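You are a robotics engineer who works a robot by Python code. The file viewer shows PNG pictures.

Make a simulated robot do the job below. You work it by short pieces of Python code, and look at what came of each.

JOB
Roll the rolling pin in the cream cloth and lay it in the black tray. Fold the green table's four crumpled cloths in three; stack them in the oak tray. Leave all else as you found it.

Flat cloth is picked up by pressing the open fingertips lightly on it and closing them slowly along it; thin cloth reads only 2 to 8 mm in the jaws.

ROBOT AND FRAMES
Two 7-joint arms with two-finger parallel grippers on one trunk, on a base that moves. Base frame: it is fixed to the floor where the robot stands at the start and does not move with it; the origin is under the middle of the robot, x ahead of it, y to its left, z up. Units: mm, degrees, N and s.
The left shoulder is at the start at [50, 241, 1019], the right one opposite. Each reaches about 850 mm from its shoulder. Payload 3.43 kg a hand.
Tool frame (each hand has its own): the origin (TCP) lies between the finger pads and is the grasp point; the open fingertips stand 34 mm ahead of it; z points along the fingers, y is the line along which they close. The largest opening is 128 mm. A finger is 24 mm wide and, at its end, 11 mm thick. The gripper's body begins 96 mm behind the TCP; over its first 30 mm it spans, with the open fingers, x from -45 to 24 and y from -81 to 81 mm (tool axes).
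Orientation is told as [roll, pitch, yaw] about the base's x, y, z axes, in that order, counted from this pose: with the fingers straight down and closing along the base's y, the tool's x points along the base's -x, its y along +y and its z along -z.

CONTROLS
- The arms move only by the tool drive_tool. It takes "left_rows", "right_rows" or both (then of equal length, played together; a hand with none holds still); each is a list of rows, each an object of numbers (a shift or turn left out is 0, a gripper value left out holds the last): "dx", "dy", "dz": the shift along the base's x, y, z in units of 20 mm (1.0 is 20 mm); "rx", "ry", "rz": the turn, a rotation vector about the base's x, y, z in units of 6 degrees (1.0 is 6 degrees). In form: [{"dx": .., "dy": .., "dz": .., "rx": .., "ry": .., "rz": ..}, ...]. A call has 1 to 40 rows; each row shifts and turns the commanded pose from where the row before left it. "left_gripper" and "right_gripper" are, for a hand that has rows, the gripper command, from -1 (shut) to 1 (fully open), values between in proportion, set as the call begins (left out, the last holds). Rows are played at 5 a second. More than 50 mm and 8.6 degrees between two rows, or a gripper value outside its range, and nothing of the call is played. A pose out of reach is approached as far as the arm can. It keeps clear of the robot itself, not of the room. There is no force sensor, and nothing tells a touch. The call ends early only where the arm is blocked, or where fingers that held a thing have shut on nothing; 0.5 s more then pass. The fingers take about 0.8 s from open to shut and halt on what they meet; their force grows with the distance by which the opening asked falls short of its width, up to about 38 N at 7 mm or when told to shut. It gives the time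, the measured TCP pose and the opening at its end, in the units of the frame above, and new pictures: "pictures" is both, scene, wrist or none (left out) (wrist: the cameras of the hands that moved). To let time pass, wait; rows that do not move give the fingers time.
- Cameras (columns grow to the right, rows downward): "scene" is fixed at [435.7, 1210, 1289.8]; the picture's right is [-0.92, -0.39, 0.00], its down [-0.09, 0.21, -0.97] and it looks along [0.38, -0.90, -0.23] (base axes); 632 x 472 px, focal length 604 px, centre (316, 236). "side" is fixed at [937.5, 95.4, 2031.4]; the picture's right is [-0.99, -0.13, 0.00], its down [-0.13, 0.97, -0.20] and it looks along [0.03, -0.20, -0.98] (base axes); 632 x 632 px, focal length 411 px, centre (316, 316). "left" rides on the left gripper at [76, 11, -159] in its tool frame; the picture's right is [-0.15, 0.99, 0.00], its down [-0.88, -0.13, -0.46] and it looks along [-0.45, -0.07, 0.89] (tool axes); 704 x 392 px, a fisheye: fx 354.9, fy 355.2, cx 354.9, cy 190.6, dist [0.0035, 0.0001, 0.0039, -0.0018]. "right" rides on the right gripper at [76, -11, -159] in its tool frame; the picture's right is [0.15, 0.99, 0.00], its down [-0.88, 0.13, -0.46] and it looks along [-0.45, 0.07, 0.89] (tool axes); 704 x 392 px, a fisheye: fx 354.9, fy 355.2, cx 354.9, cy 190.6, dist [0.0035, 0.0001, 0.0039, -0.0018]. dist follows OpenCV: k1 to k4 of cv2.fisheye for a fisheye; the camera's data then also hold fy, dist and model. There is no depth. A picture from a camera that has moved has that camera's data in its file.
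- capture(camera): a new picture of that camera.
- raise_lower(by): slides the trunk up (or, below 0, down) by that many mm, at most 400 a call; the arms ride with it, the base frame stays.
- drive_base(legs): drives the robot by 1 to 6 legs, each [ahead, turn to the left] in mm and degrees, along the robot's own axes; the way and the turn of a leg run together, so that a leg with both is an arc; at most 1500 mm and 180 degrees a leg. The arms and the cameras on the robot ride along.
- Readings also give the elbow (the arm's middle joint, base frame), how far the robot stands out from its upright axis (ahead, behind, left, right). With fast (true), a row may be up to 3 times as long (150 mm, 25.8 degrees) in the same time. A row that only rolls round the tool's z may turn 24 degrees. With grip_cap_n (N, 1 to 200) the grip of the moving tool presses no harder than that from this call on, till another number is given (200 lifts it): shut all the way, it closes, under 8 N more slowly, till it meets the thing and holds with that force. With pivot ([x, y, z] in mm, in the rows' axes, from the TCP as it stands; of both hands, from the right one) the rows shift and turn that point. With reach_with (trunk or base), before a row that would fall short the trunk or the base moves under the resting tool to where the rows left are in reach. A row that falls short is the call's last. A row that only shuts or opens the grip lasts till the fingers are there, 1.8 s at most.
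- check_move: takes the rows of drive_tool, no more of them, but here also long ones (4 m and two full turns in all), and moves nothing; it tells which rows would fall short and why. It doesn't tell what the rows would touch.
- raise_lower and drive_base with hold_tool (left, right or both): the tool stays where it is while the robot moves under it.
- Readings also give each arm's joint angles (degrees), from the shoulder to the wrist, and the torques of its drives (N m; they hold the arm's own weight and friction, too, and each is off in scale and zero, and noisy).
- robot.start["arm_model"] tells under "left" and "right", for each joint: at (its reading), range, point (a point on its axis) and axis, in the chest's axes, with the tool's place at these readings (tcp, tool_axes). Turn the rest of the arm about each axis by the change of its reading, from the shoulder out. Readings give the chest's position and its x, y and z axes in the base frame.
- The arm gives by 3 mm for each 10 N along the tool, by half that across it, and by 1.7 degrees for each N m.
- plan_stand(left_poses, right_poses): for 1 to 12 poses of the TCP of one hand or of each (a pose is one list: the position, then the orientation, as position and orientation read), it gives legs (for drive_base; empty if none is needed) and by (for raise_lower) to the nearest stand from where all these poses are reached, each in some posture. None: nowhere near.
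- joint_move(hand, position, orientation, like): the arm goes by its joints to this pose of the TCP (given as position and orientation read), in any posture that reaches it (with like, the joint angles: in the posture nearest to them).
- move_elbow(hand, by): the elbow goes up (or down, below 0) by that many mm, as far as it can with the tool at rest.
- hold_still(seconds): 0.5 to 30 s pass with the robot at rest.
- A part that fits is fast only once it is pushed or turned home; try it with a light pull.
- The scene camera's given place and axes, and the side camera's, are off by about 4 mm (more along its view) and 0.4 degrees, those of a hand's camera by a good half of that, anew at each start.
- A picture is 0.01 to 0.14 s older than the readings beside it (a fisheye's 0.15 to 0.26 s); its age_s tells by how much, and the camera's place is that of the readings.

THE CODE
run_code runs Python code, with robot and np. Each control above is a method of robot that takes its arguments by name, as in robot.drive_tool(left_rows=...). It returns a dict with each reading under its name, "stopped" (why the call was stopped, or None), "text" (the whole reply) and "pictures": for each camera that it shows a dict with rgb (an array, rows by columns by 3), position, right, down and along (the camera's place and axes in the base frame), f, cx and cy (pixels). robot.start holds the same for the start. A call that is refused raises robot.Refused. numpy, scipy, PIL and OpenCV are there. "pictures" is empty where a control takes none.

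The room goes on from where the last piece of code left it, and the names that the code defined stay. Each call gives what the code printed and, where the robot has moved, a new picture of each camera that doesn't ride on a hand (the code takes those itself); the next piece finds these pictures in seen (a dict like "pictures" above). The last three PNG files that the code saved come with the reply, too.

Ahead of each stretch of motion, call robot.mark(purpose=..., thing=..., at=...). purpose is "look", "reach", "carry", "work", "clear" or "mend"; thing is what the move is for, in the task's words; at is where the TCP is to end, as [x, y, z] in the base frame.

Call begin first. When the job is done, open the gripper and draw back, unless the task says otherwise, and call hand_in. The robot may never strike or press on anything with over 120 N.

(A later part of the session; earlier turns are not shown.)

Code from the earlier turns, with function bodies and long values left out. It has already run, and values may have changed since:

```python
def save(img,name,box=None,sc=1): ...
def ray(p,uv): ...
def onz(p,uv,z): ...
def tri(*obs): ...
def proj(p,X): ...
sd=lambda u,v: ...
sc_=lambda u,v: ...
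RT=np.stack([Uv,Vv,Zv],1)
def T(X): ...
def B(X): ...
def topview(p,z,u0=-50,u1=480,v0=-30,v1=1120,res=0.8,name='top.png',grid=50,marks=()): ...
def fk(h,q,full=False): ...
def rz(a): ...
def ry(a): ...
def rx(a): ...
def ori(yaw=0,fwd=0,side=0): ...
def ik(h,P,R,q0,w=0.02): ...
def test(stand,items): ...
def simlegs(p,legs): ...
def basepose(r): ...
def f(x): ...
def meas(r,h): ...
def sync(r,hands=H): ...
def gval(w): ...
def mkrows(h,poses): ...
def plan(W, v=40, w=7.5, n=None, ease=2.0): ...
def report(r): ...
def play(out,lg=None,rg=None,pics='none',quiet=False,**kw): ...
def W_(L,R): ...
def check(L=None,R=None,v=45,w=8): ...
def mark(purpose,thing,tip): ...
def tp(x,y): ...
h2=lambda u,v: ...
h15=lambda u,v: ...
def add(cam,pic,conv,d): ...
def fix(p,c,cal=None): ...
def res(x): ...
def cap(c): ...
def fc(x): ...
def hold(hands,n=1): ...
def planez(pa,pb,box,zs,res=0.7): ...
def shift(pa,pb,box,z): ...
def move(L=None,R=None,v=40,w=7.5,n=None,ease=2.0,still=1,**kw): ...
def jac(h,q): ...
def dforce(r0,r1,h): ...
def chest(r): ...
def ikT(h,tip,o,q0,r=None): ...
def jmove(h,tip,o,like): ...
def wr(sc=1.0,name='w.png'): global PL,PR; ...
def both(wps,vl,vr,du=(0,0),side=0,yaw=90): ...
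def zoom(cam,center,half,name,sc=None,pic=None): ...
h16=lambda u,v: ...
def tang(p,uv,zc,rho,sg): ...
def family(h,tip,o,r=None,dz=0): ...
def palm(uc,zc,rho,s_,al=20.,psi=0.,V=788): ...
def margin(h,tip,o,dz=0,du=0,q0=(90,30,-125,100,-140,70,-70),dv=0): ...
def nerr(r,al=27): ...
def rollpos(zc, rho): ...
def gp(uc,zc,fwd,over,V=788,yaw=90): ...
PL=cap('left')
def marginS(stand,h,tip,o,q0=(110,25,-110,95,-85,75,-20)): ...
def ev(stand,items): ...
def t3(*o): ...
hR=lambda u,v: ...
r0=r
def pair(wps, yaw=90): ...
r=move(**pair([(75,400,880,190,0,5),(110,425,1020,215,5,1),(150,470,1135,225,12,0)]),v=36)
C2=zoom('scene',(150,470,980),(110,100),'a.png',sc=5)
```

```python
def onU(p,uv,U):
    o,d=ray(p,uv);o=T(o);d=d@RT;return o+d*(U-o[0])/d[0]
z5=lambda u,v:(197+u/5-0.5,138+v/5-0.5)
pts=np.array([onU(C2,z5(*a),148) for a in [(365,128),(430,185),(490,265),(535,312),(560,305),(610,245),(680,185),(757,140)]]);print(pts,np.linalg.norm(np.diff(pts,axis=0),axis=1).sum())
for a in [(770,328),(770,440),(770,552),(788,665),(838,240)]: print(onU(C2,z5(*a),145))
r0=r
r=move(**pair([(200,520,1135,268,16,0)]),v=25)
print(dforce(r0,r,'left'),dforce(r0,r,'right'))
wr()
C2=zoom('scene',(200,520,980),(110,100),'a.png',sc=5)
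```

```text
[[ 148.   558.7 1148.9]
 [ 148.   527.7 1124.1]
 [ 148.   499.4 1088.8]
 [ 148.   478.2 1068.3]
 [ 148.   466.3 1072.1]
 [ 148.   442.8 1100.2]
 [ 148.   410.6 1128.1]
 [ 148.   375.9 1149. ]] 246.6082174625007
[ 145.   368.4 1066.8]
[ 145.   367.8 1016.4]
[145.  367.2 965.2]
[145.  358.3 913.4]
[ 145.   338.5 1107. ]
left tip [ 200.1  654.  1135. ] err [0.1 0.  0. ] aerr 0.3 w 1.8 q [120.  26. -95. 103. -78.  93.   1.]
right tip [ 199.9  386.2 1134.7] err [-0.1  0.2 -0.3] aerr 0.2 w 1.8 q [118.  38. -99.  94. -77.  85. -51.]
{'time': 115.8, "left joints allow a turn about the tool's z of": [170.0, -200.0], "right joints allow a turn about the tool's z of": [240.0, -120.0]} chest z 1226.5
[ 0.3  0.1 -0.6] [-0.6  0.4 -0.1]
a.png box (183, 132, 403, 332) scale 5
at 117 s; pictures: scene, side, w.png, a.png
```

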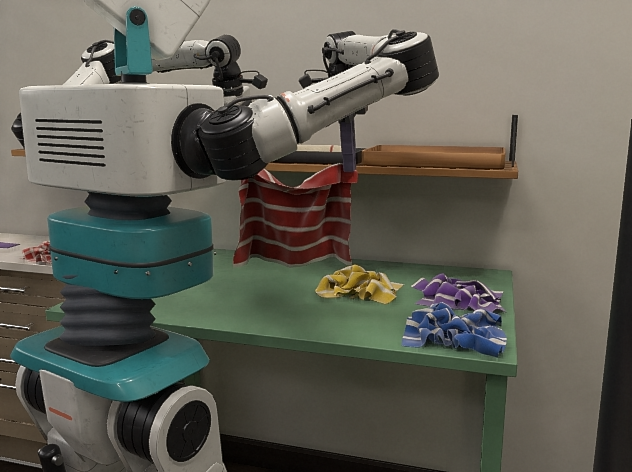

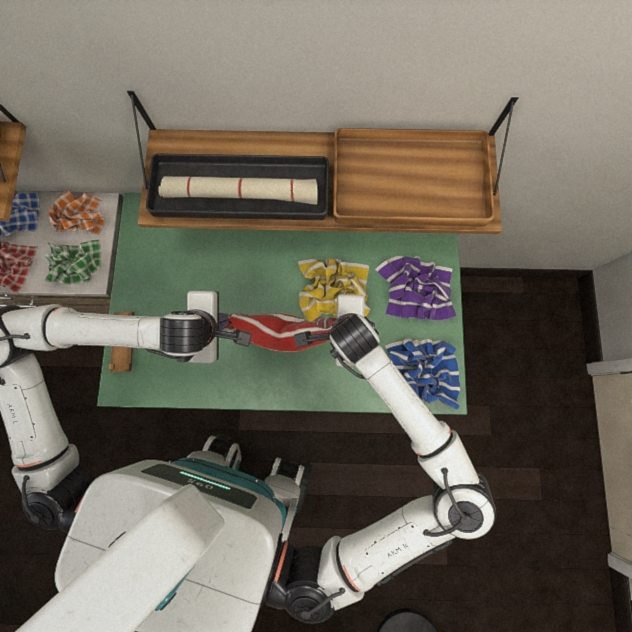

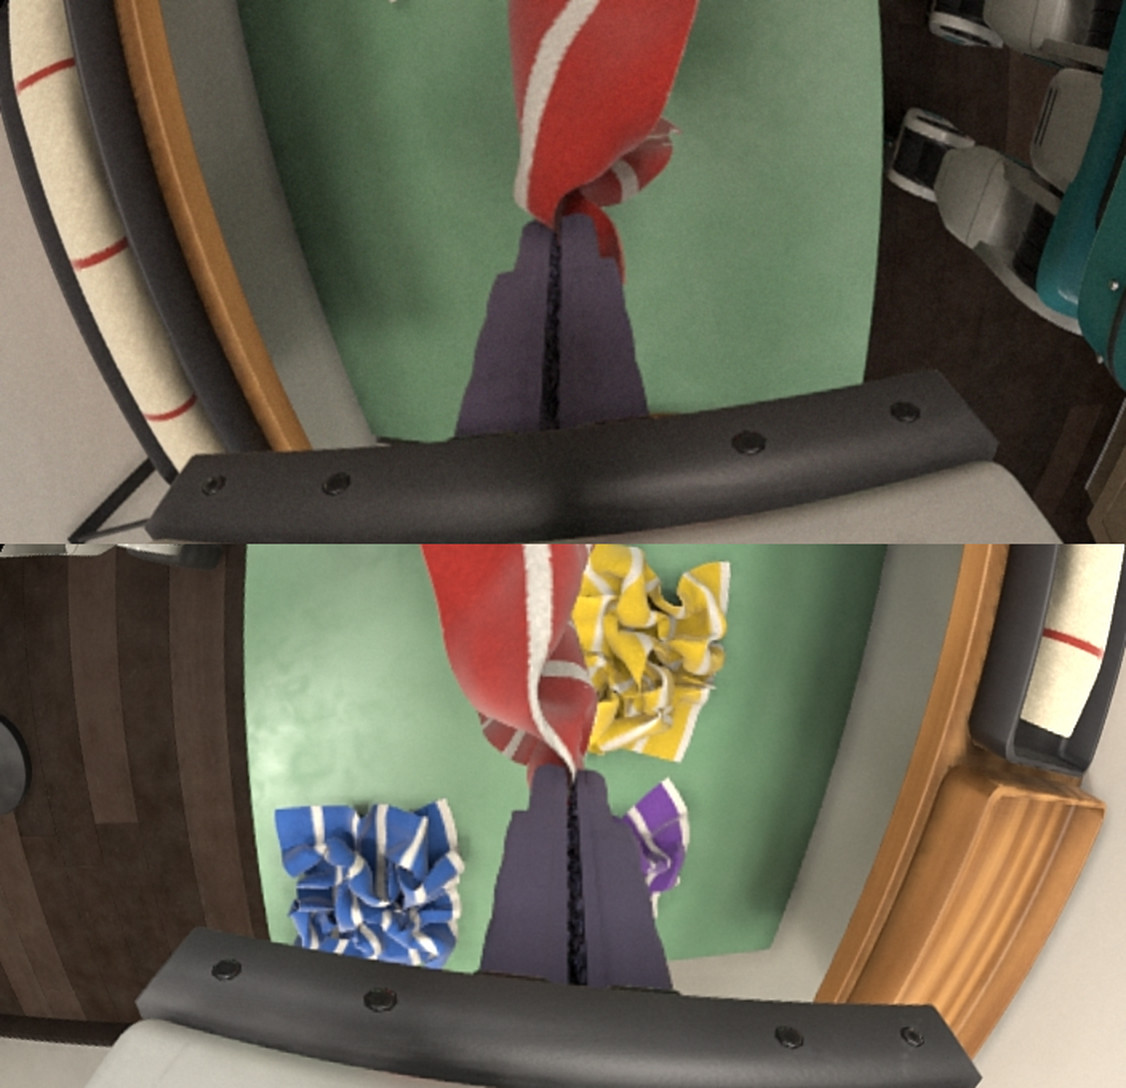

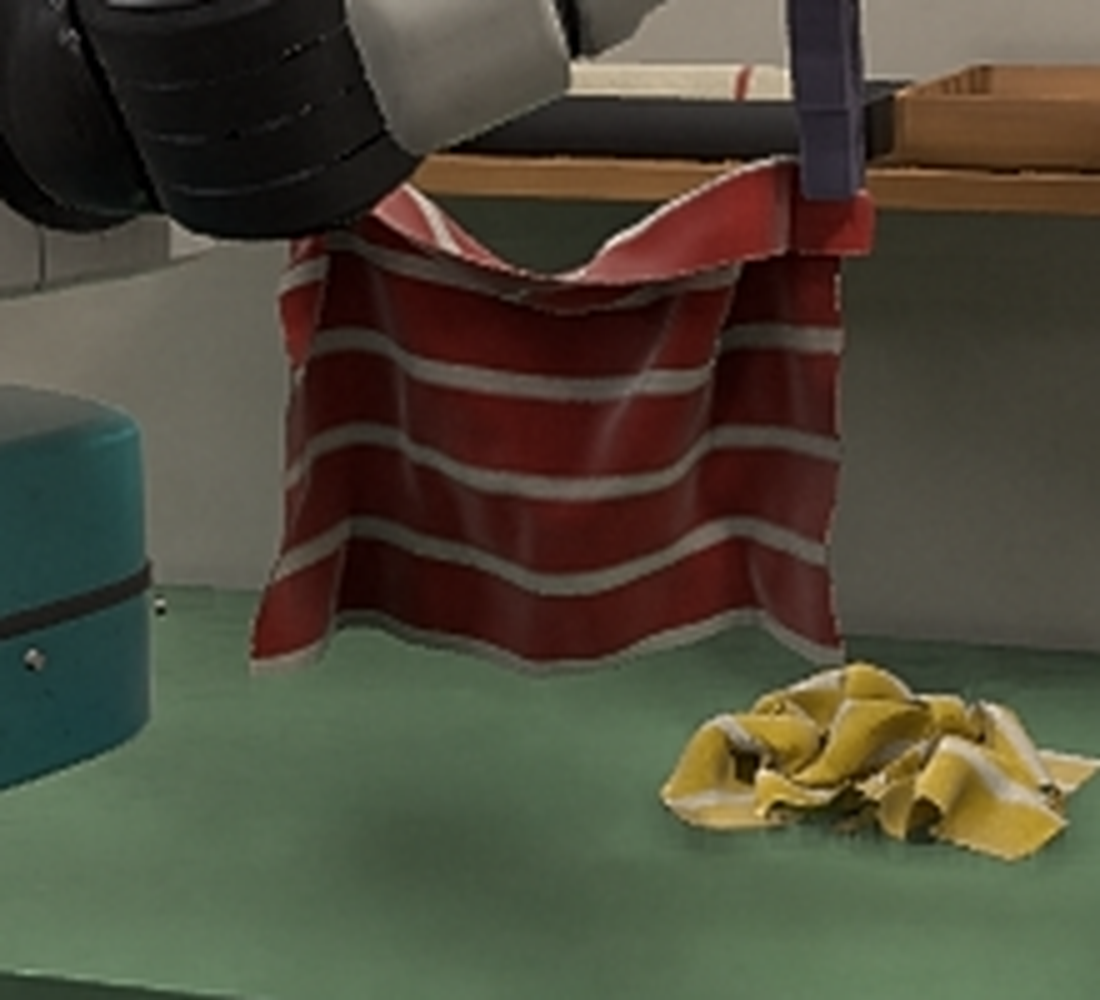

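```python
r0=r
r=move(**pair([(250,560,1130,290,20,0)]),v=20)
print(dforce(r0,r,'left'),dforce(r0,r,'right'))
wr()
C2=zoom('scene',(250,560,980),(110,100),'a.png',sc=5)
```

```text
left tip [ 250.9  704.8 1129.7] err [ 0.9 -0.2 -0.3] aerr 0.2 w 1.8 q [119.  36. -97. 105. -84.  92.  -6.]
right tip [ 250.1  415.1 1129.5] err [ 0.1  0.1 -0.5] aerr 0.2 w 1.8 q [ 117.   30. -100.   86.  -80.   80.  -50.]
{'time': 119.1, "left joints allow a turn about the tool's z of": [160.0, -180.0], "right joints allow a turn about the tool's z of": [240.0, -120.0]} chest z 1227.5
[ 0.2  0.5 -0.5] [-0.1  0.4 -1.7]
a.png box (175, 127, 395, 327) scale 5
at 120 s; pictures: scene, side, w.png, a.png
```

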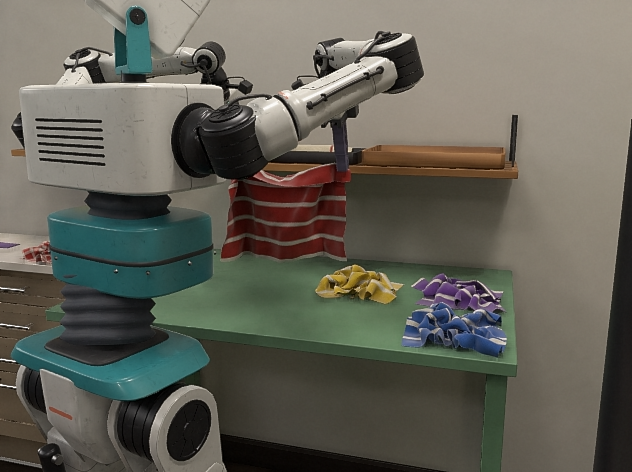

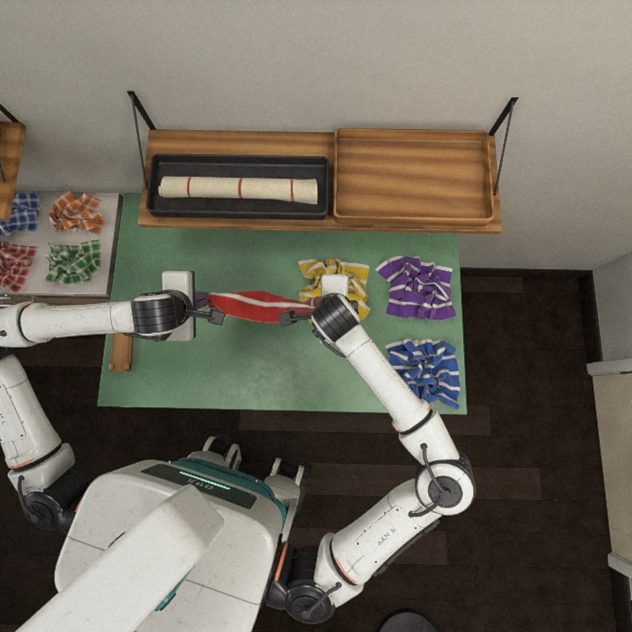

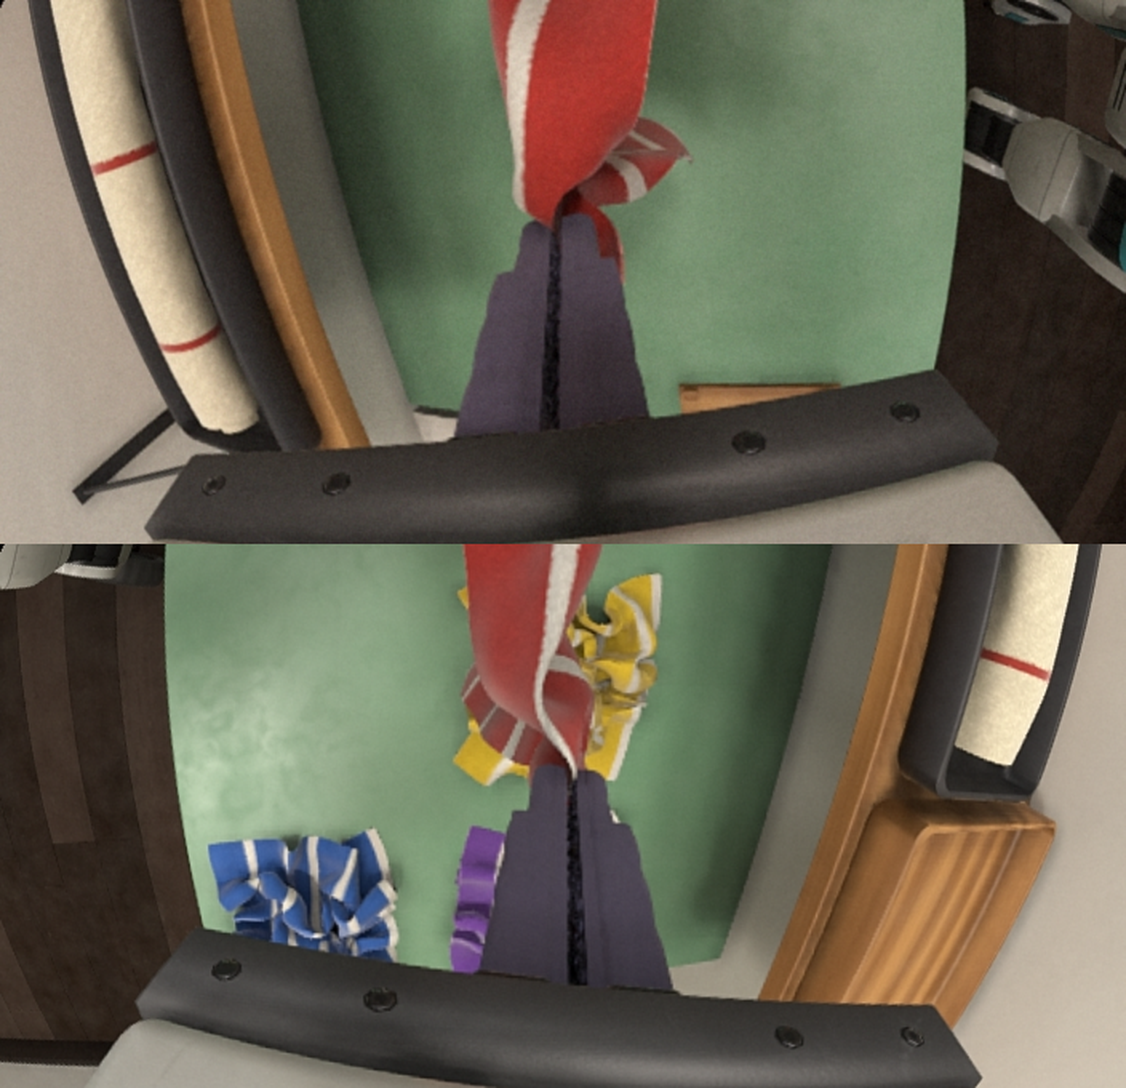

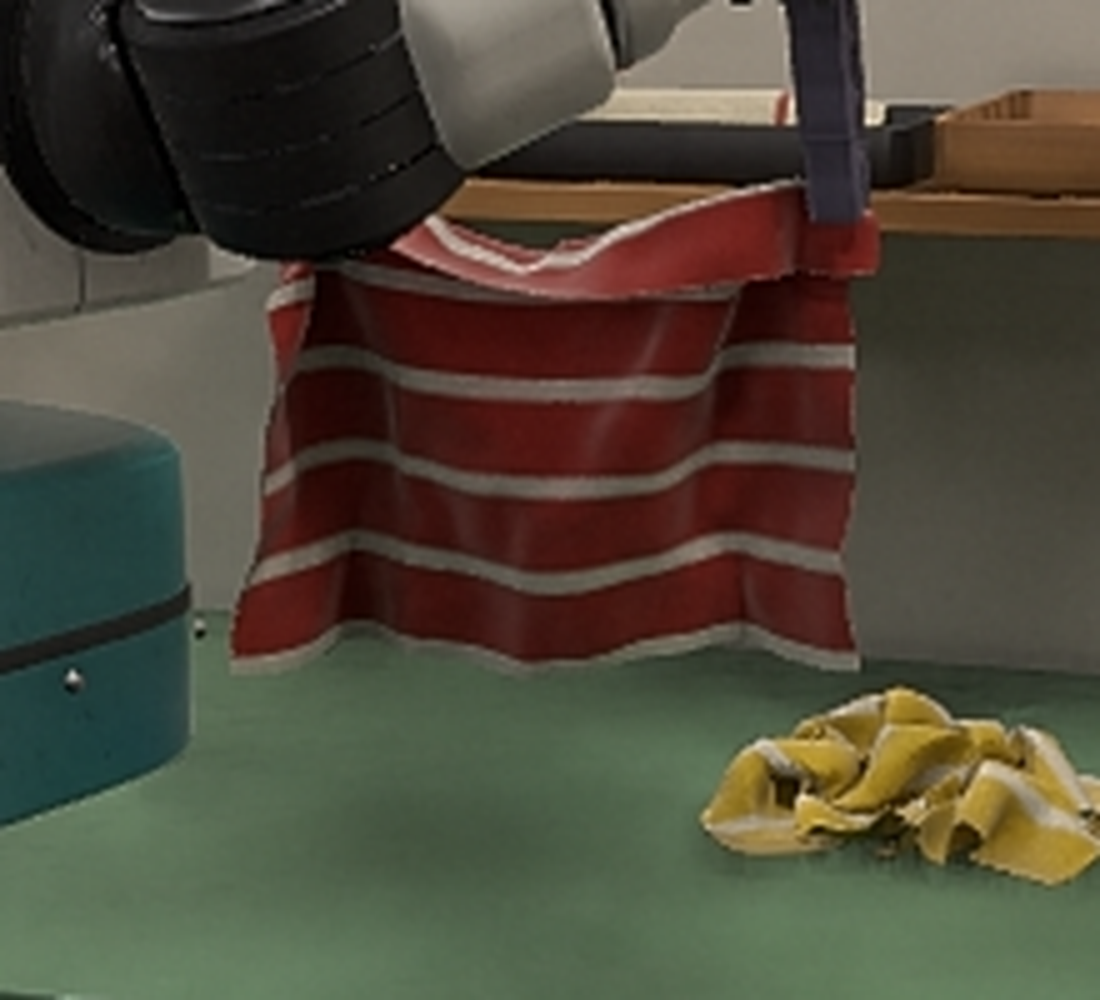

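```python
z5=lambda u,v:(175+u/5-0.5,127+v/5-0.5)
for a in [(857,668),(233,668),(540,668),(745,632)]: print(onU(C2,z5(*a),240))
def gpair(c,sp,th=0,f=0,sd_=0):
    # two hands about the centre c, their line turned by th; f leans the fingers toward the line's forward side
    Rz=rz(th);c=np.array(c,float)
    return (c+Rz@[0,sp/2,0],Rz@ori(90,f,-sd_)),(c-Rz@[0,sp/2,0],Rz@ori(-90,f,sd_))
def G(*wps):
    a=[gpair(*w) for w in wps];return dict(L=[x[0] for x in a],R=[x[1] for x in a])
lay=[((380,695,1060),302,0,28),((250,695,900),302,0,15),((65,695,802),302,0,0),((70,695,850),302,0,0)]
print('right near');check(**G(*lay,((150,740,870),260,-45),((170,752,840),252,-90),((170,752,800),252,-90),((170,740,950),252,-80),((170,640,1080),252,-16)))
print('left near');check(**G(*lay,((150,660,870),260,45),((170,638,840),252,90),((170,638,800),252,90),((170,638,950),252,80),((170,640,1080),252,-16)))
for st in [(-265,688,-16,1228),(-265,688,5,1228),(-265,688,-35,1228)]:
    for nm,c,th in (('right near',(170,752,800),-90),('left near',(170,638,800),90)):
        l,r_=gpair(c,252,th);a,qa=marginS(st,'left',*l,q0=(90,25,-110,95,-95,70,-20+th));b,qb=marginS(st,'right',*r_,q0=(90,25,-110,95,-95,70,-20-th));print(st,nm,a,qa.round(),b,qb.round())
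```

```text
[240.  401.1 909.8]
[240.  733.3 884.3]
[240.  564.4 897.3]
[240.  457.6 923.7]
right near
28 rows: every row is in reach
left near
31 rows: right hand would fall short: row 17, 18, 19, 20, 21, 22 (row 17: the arm would meet the robot's body; short by 6.0 mm and 2.0 degrees; another posture of the arm reaches the last pose; with reach_with the robot looks for a place from which the rows are in reach)
(-265, 688, -16, 1228) right near (40, 3, 0) [  82.   34. -107.   78.  -93.   68. -118.] (10, 2, 0) [  60.  -13.  -94.   85. -119.   90.   83.]
(-265, 688, -16, 1228) left near (30, 4, 0) [  78.   19. -109.  114. -111.   74.  116.] (-6, 2, 13) [  72.  -29.  -87.    9. -105.   73. -157.]
(-265, 688, 5, 1228) right near (21, 2, 0) [  76.   -2.  -98.   42.  -94.   75. -139.] (29, 2, 0) [  75.    6. -106.  102. -108.   77.  106.]
(-265, 688, 5, 1228) left near (22, 2, 0) [  71.   -1. -102.   96. -111.   81.   96.] (37, 2, 0) [  80.   14. -105.   60.  -90.   71. -127.]
(-265, 688, -35, 1228) right near (38, 3, 0) [  82.   66. -109.   99.  -98.   65. -109.] (-7, 2, 0) [  47.  -30.  -90.   70. -132.   96.   62.]
(-265, 688, -35, 1228) left near (15, 4, 0) [  74.   40. -109.  129. -119.   76.  130.] (-19, 2, 59) [  69.  -42.  -96.   11. -102.   64. -159.]
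at 123 s; pictures: scene, side
```

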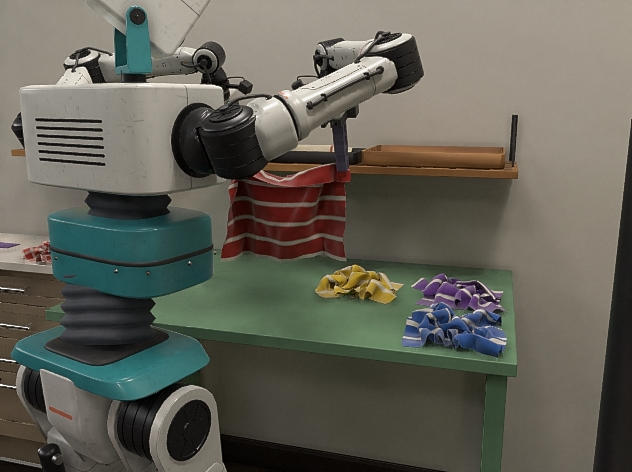

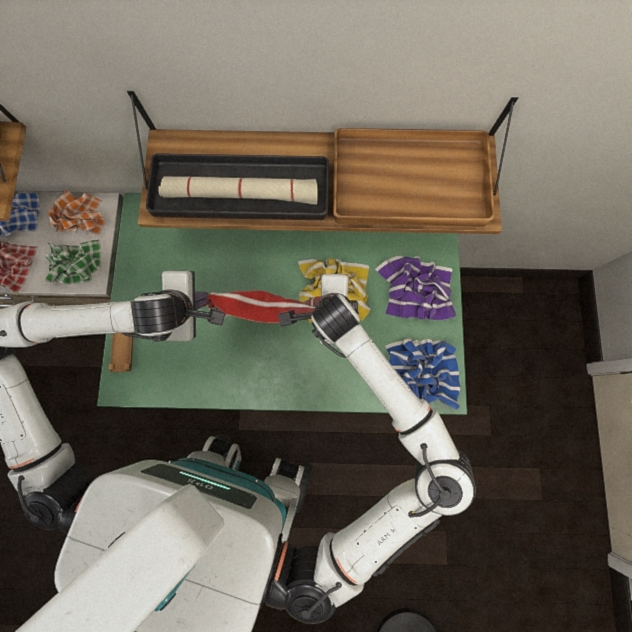

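```python
def G2(wps,du=0,dz=0):
    a=G(*wps);a['R']=[(p+[du*min(1,max(0,(1080-p[2])/150)),0,-dz*min(1,max(0,(p[2]-830)/150))],R) for p,R in a['R']];return a
wps=[((340,680,1115),298,0,26),((378,702,1062),301,0,28),((345,702,1012),301,0,25),((235,702,905),301,0,13),((140,702,842),301,0,-2),((88,702,829),301,0,-14)]
a=G2(wps,5,5);c_=check(**a)
mark('work','red cloth',(77,852,801))
if 'every row' in c_['text']:
    r=move(**a,v=[32,25,25,26,24,20],w=6);wr()
    S2=cap('side');_=topview(S2,801,-20,430,470,950,res=0.5,name='b.png')
```

```text
15 rows: every row is in reach
left tip [ 87.5 852.5 828.9] err [-0.5 -0.  -0.1] aerr 0.1 w 1.8 q [  89.   62. -117.  120.  -91.   70.  -17.]
right tip [ 92.6 552.3 828.8] err [-0.4  0.8 -0.2] aerr 0.2 w 1.8 q [  88.   10. -112.   85.  -78.   75.  -35.]
{'time': 128.2, "left joints allow a turn about the tool's z of": [150.0, -190.0], "right joints allow a turn about the tool's z of": [220.0, -130.0]} chest z 1227.0
at 128 s; pictures: scene, side, w.png, b.png
```

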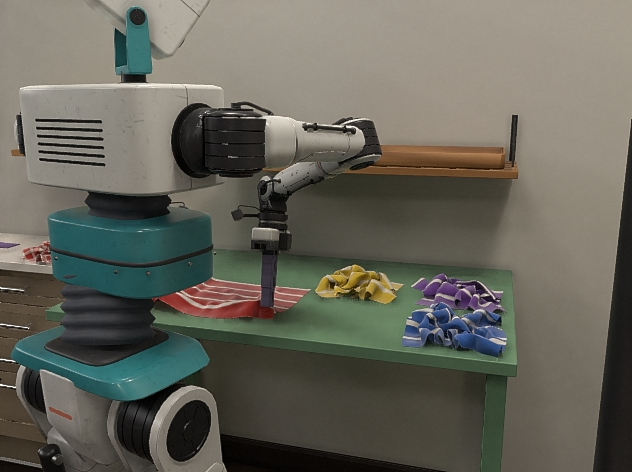

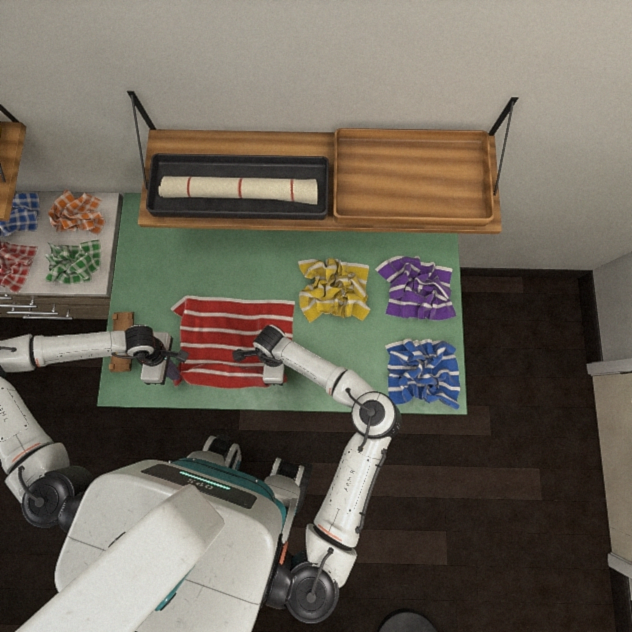

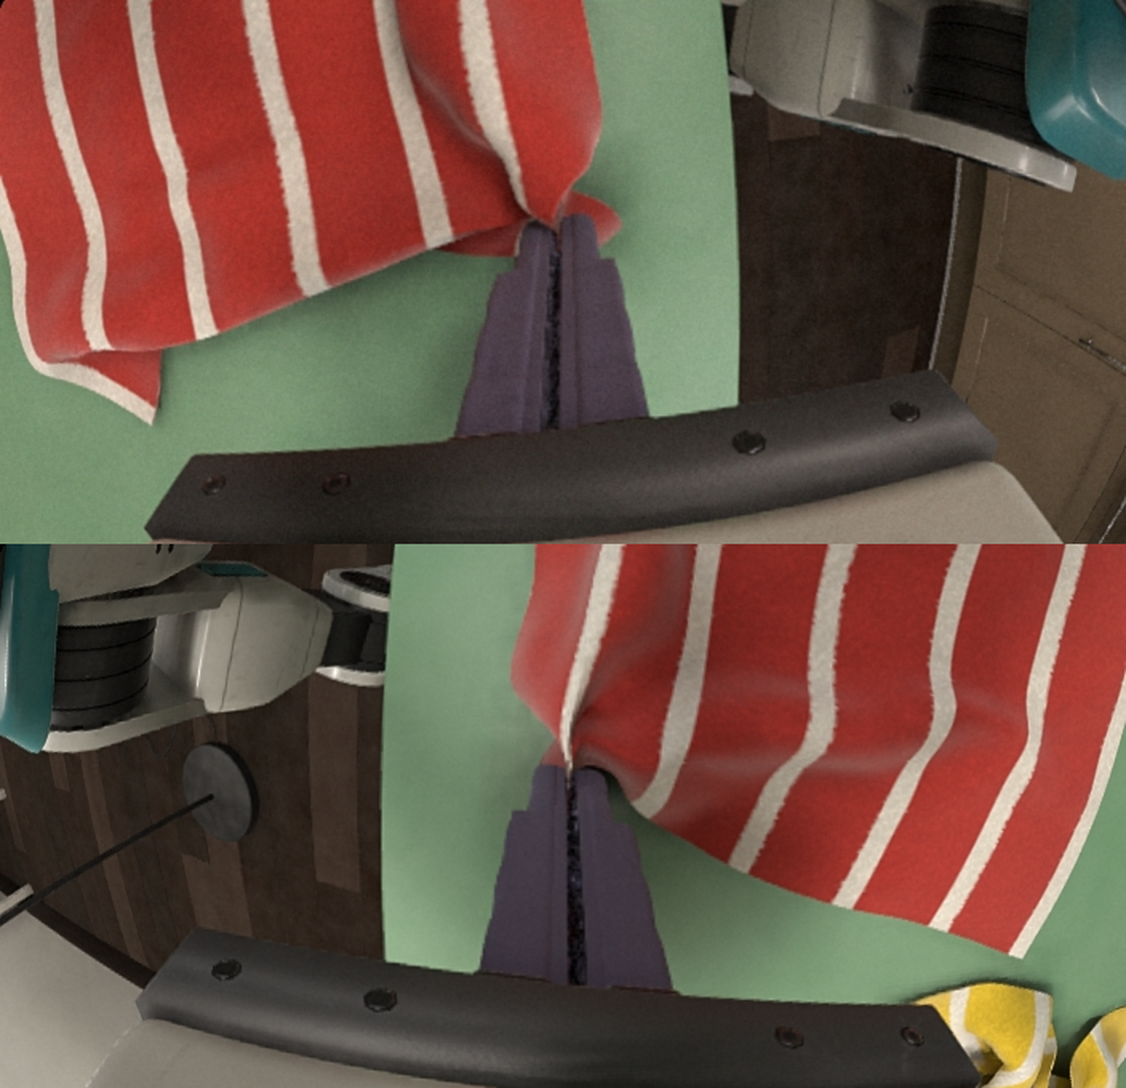

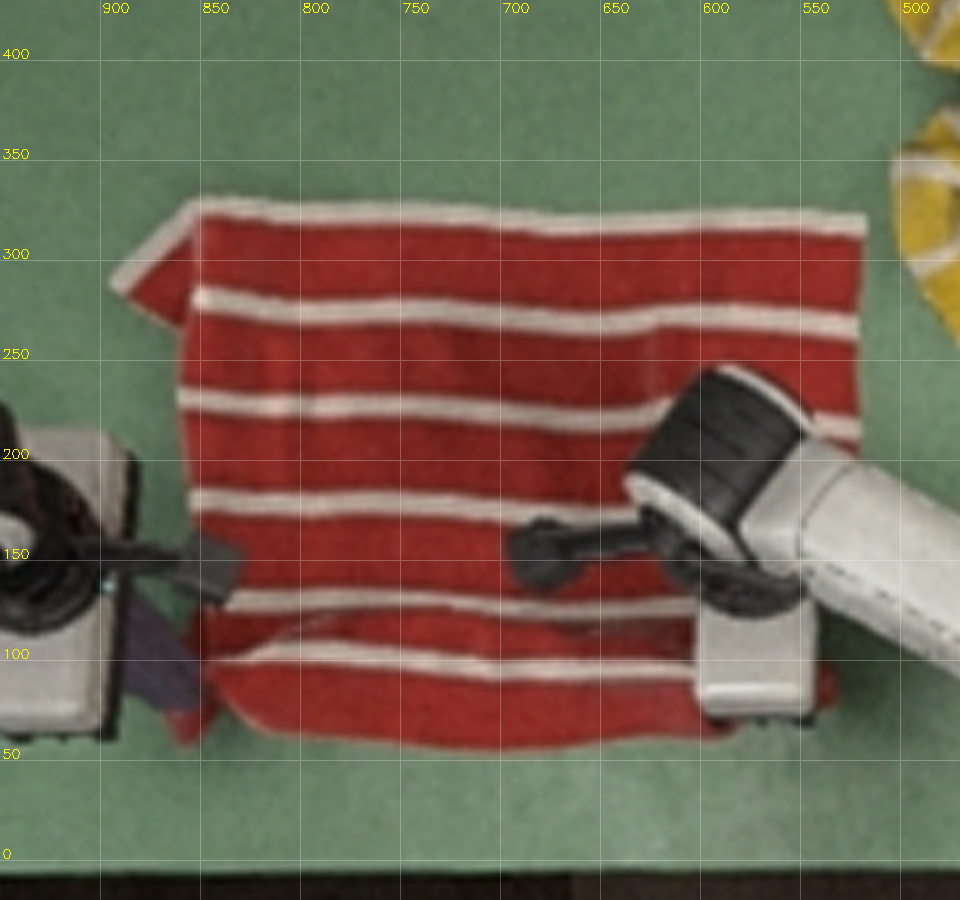

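```python
C2=zoom('scene',(150,700,820),(85,35),'a.png',sc=8)
save(PL['rgb'],'l.png',(230,0,430,200),5);save(PR['rgb'],'r.png',(280,0,480,200),5)
```

```text
a.png box (133, 260, 303, 330) scale 8
at 128 s; pictures: a.png, l.png, r.png
```

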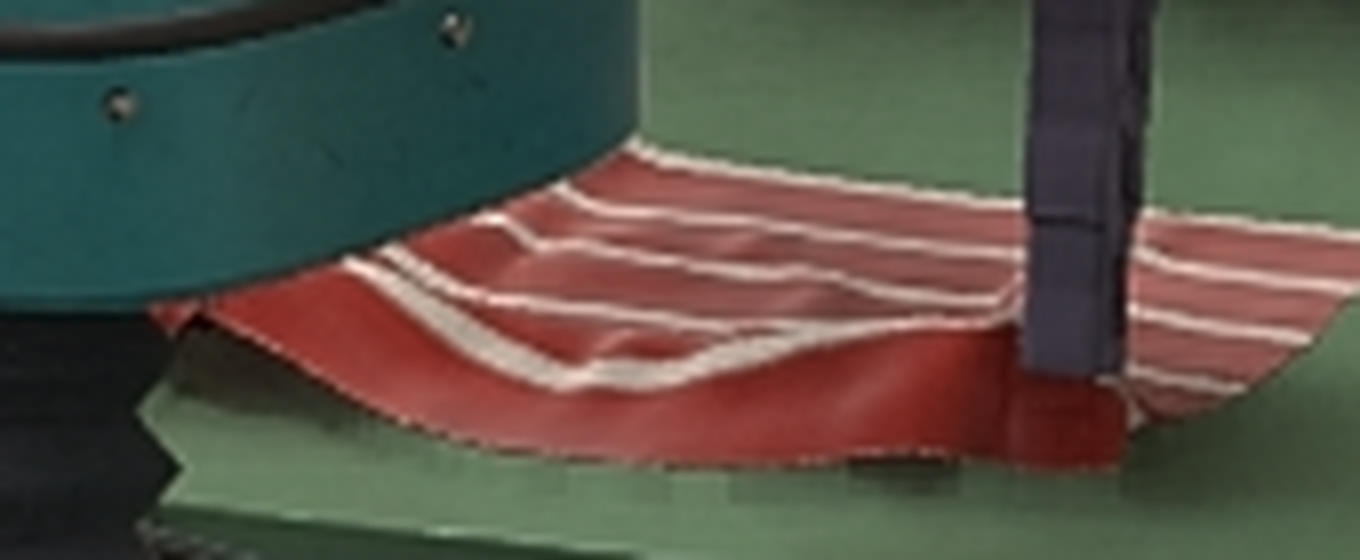

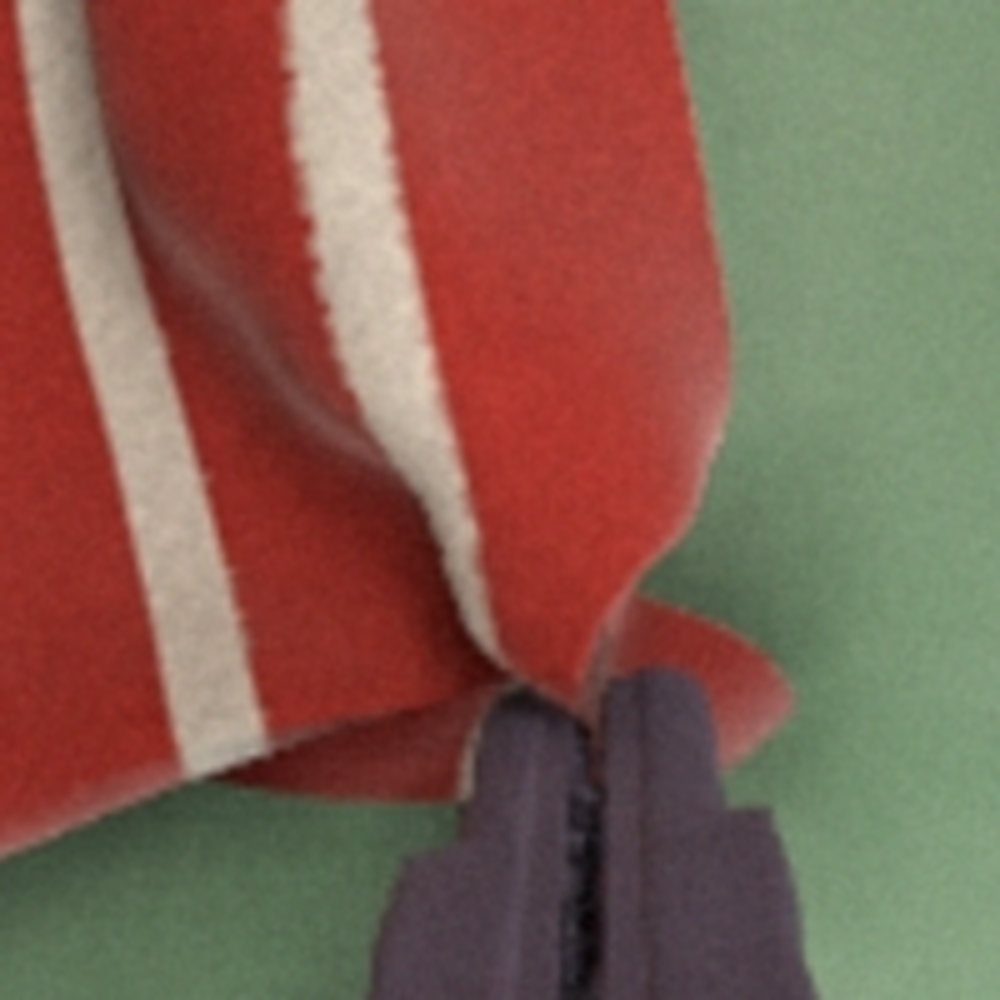

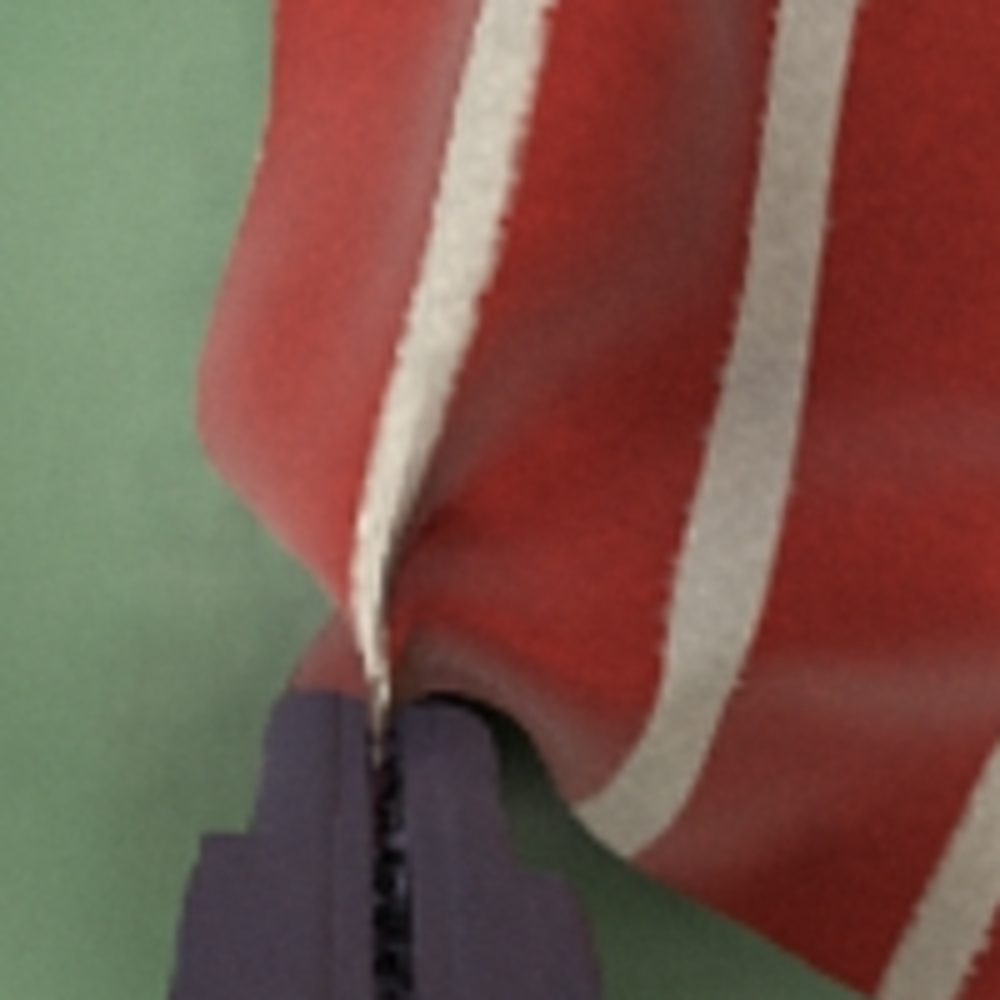

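```python
mark('mend','red cloth',(90,895,835))
r0=r
r=move(L=[((88,876,833),None)],R=[((93,552,833),None)],v=10);print(dforce(r0,r,'left'),dforce(r0,r,'right'))
C2=zoom('scene',(150,700,820),(85,35),'a.png',sc=8);wr()
```

```text
left tip [ 88.2 876.1 833.2] err [0.2 0.1 0.2] aerr 0.2 w 1.8 q [  90.   66. -117.  121.  -91.   71.  -21.]
right tip [ 93.2 552.2 832.8] err [ 0.2  0.2 -0.2] aerr 0.2 w 1.8 q [  88.   10. -112.   85.  -78.   75.  -35.]
{'time': 129.3, "left joints allow a turn about the tool's z of": [150.0, -190.0], "right joints allow a turn about the tool's z of": [220.0, -130.0]} chest z 1227.0
[ 0.5 -0.3  0.3] [0.  0.3 0.9]
a.png box (133, 260, 303, 330) scale 8
at 130 s; pictures: scene, side, a.png, w.png
```

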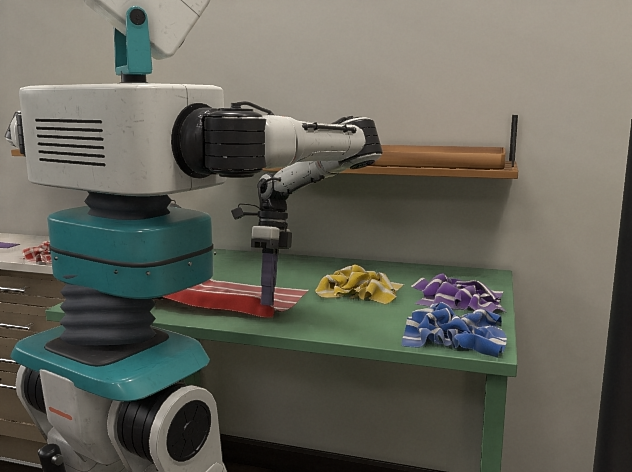

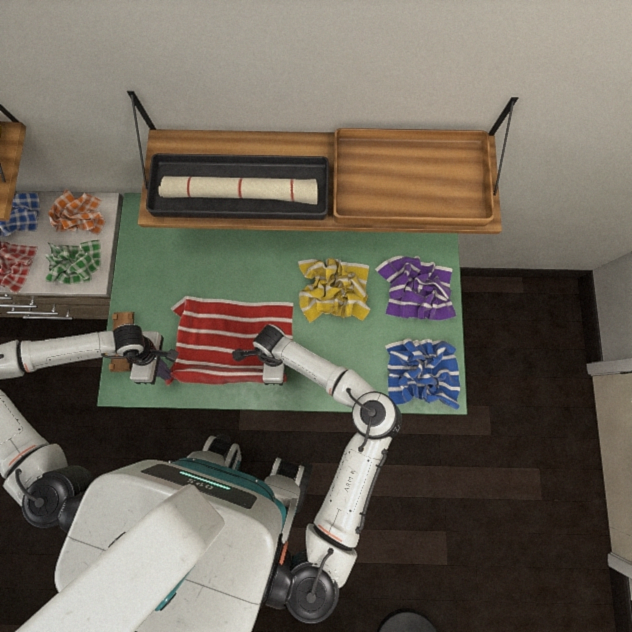

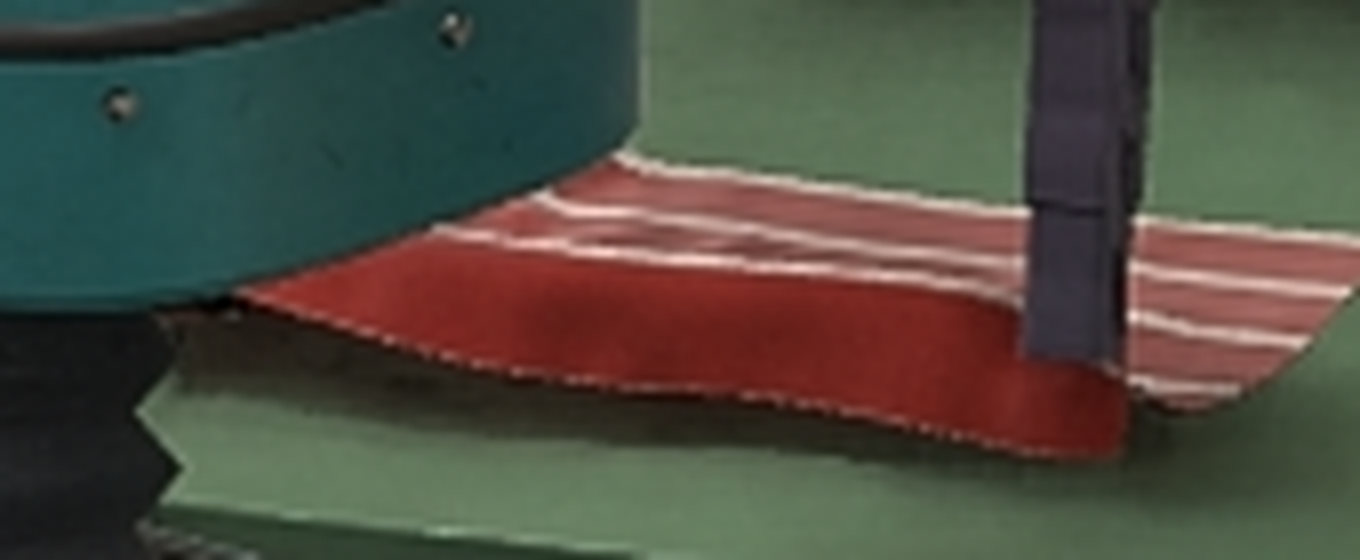

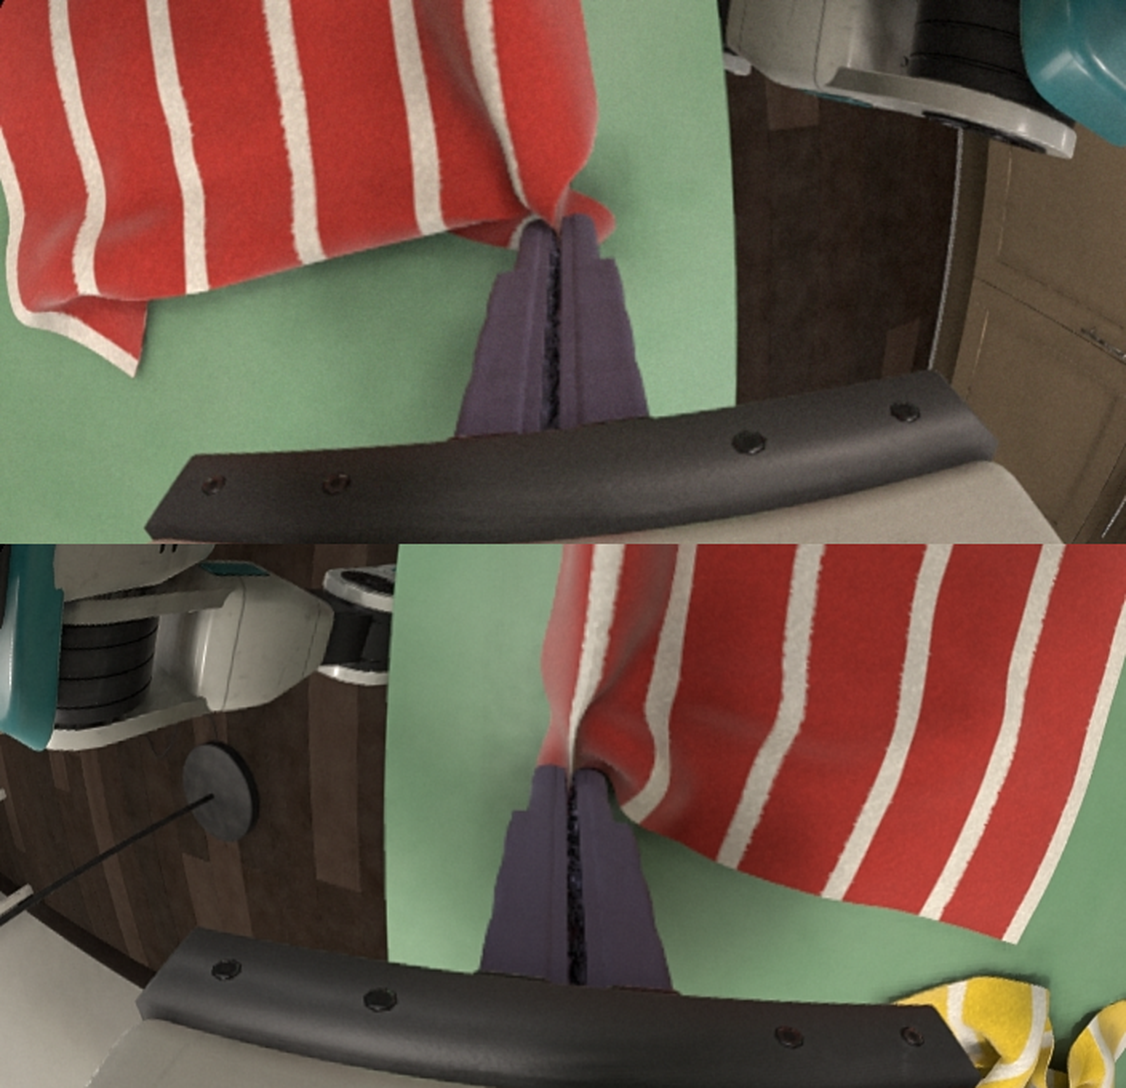

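```python
mark('mend','red cloth',(378,885,1062))
wps=[((150,716,885),326,0,-2),((280,720,1000),328,0,18),((372,722,1065),329,0,28)]
a=G2(wps,5,5);c_=check(**a)
r0=r
if 'every row' in c_['text']:
    r=move(**a,v=32,w=6);print(dforce(r0,r,'left'),dforce(r0,r,'right'))
    C2=zoom('scene',(370,720,940),(90,70),'a.png',sc=6);wr()
```

```text
8 rows: every row is in reach
left tip [ 371.7  885.8 1065.1] err [-0.3 -0.7  0.1] aerr 0.3 w 1.8 q [ 112.   63. -103.  105. -103.   78.  -32.]
right tip [ 372.8  557.8 1060.1] err [0.3 0.3 0.1] aerr 0.2 w 1.8 q [ 106.    1. -103.   60.  -90.   66.  -45.]
{'time': 132.8, "left joints allow a turn about the tool's z of": [140.0, -200.0], "right joints allow a turn about the tool's z of": [210.0, -120.0]} chest z 1227.4
[-3.9 -1.5 -2.9] [-3.4  1.2 -2.5]
a.png box (155, 159, 335, 299) scale 6
at 133 s; pictures: scene, side, a.png, w.png
```

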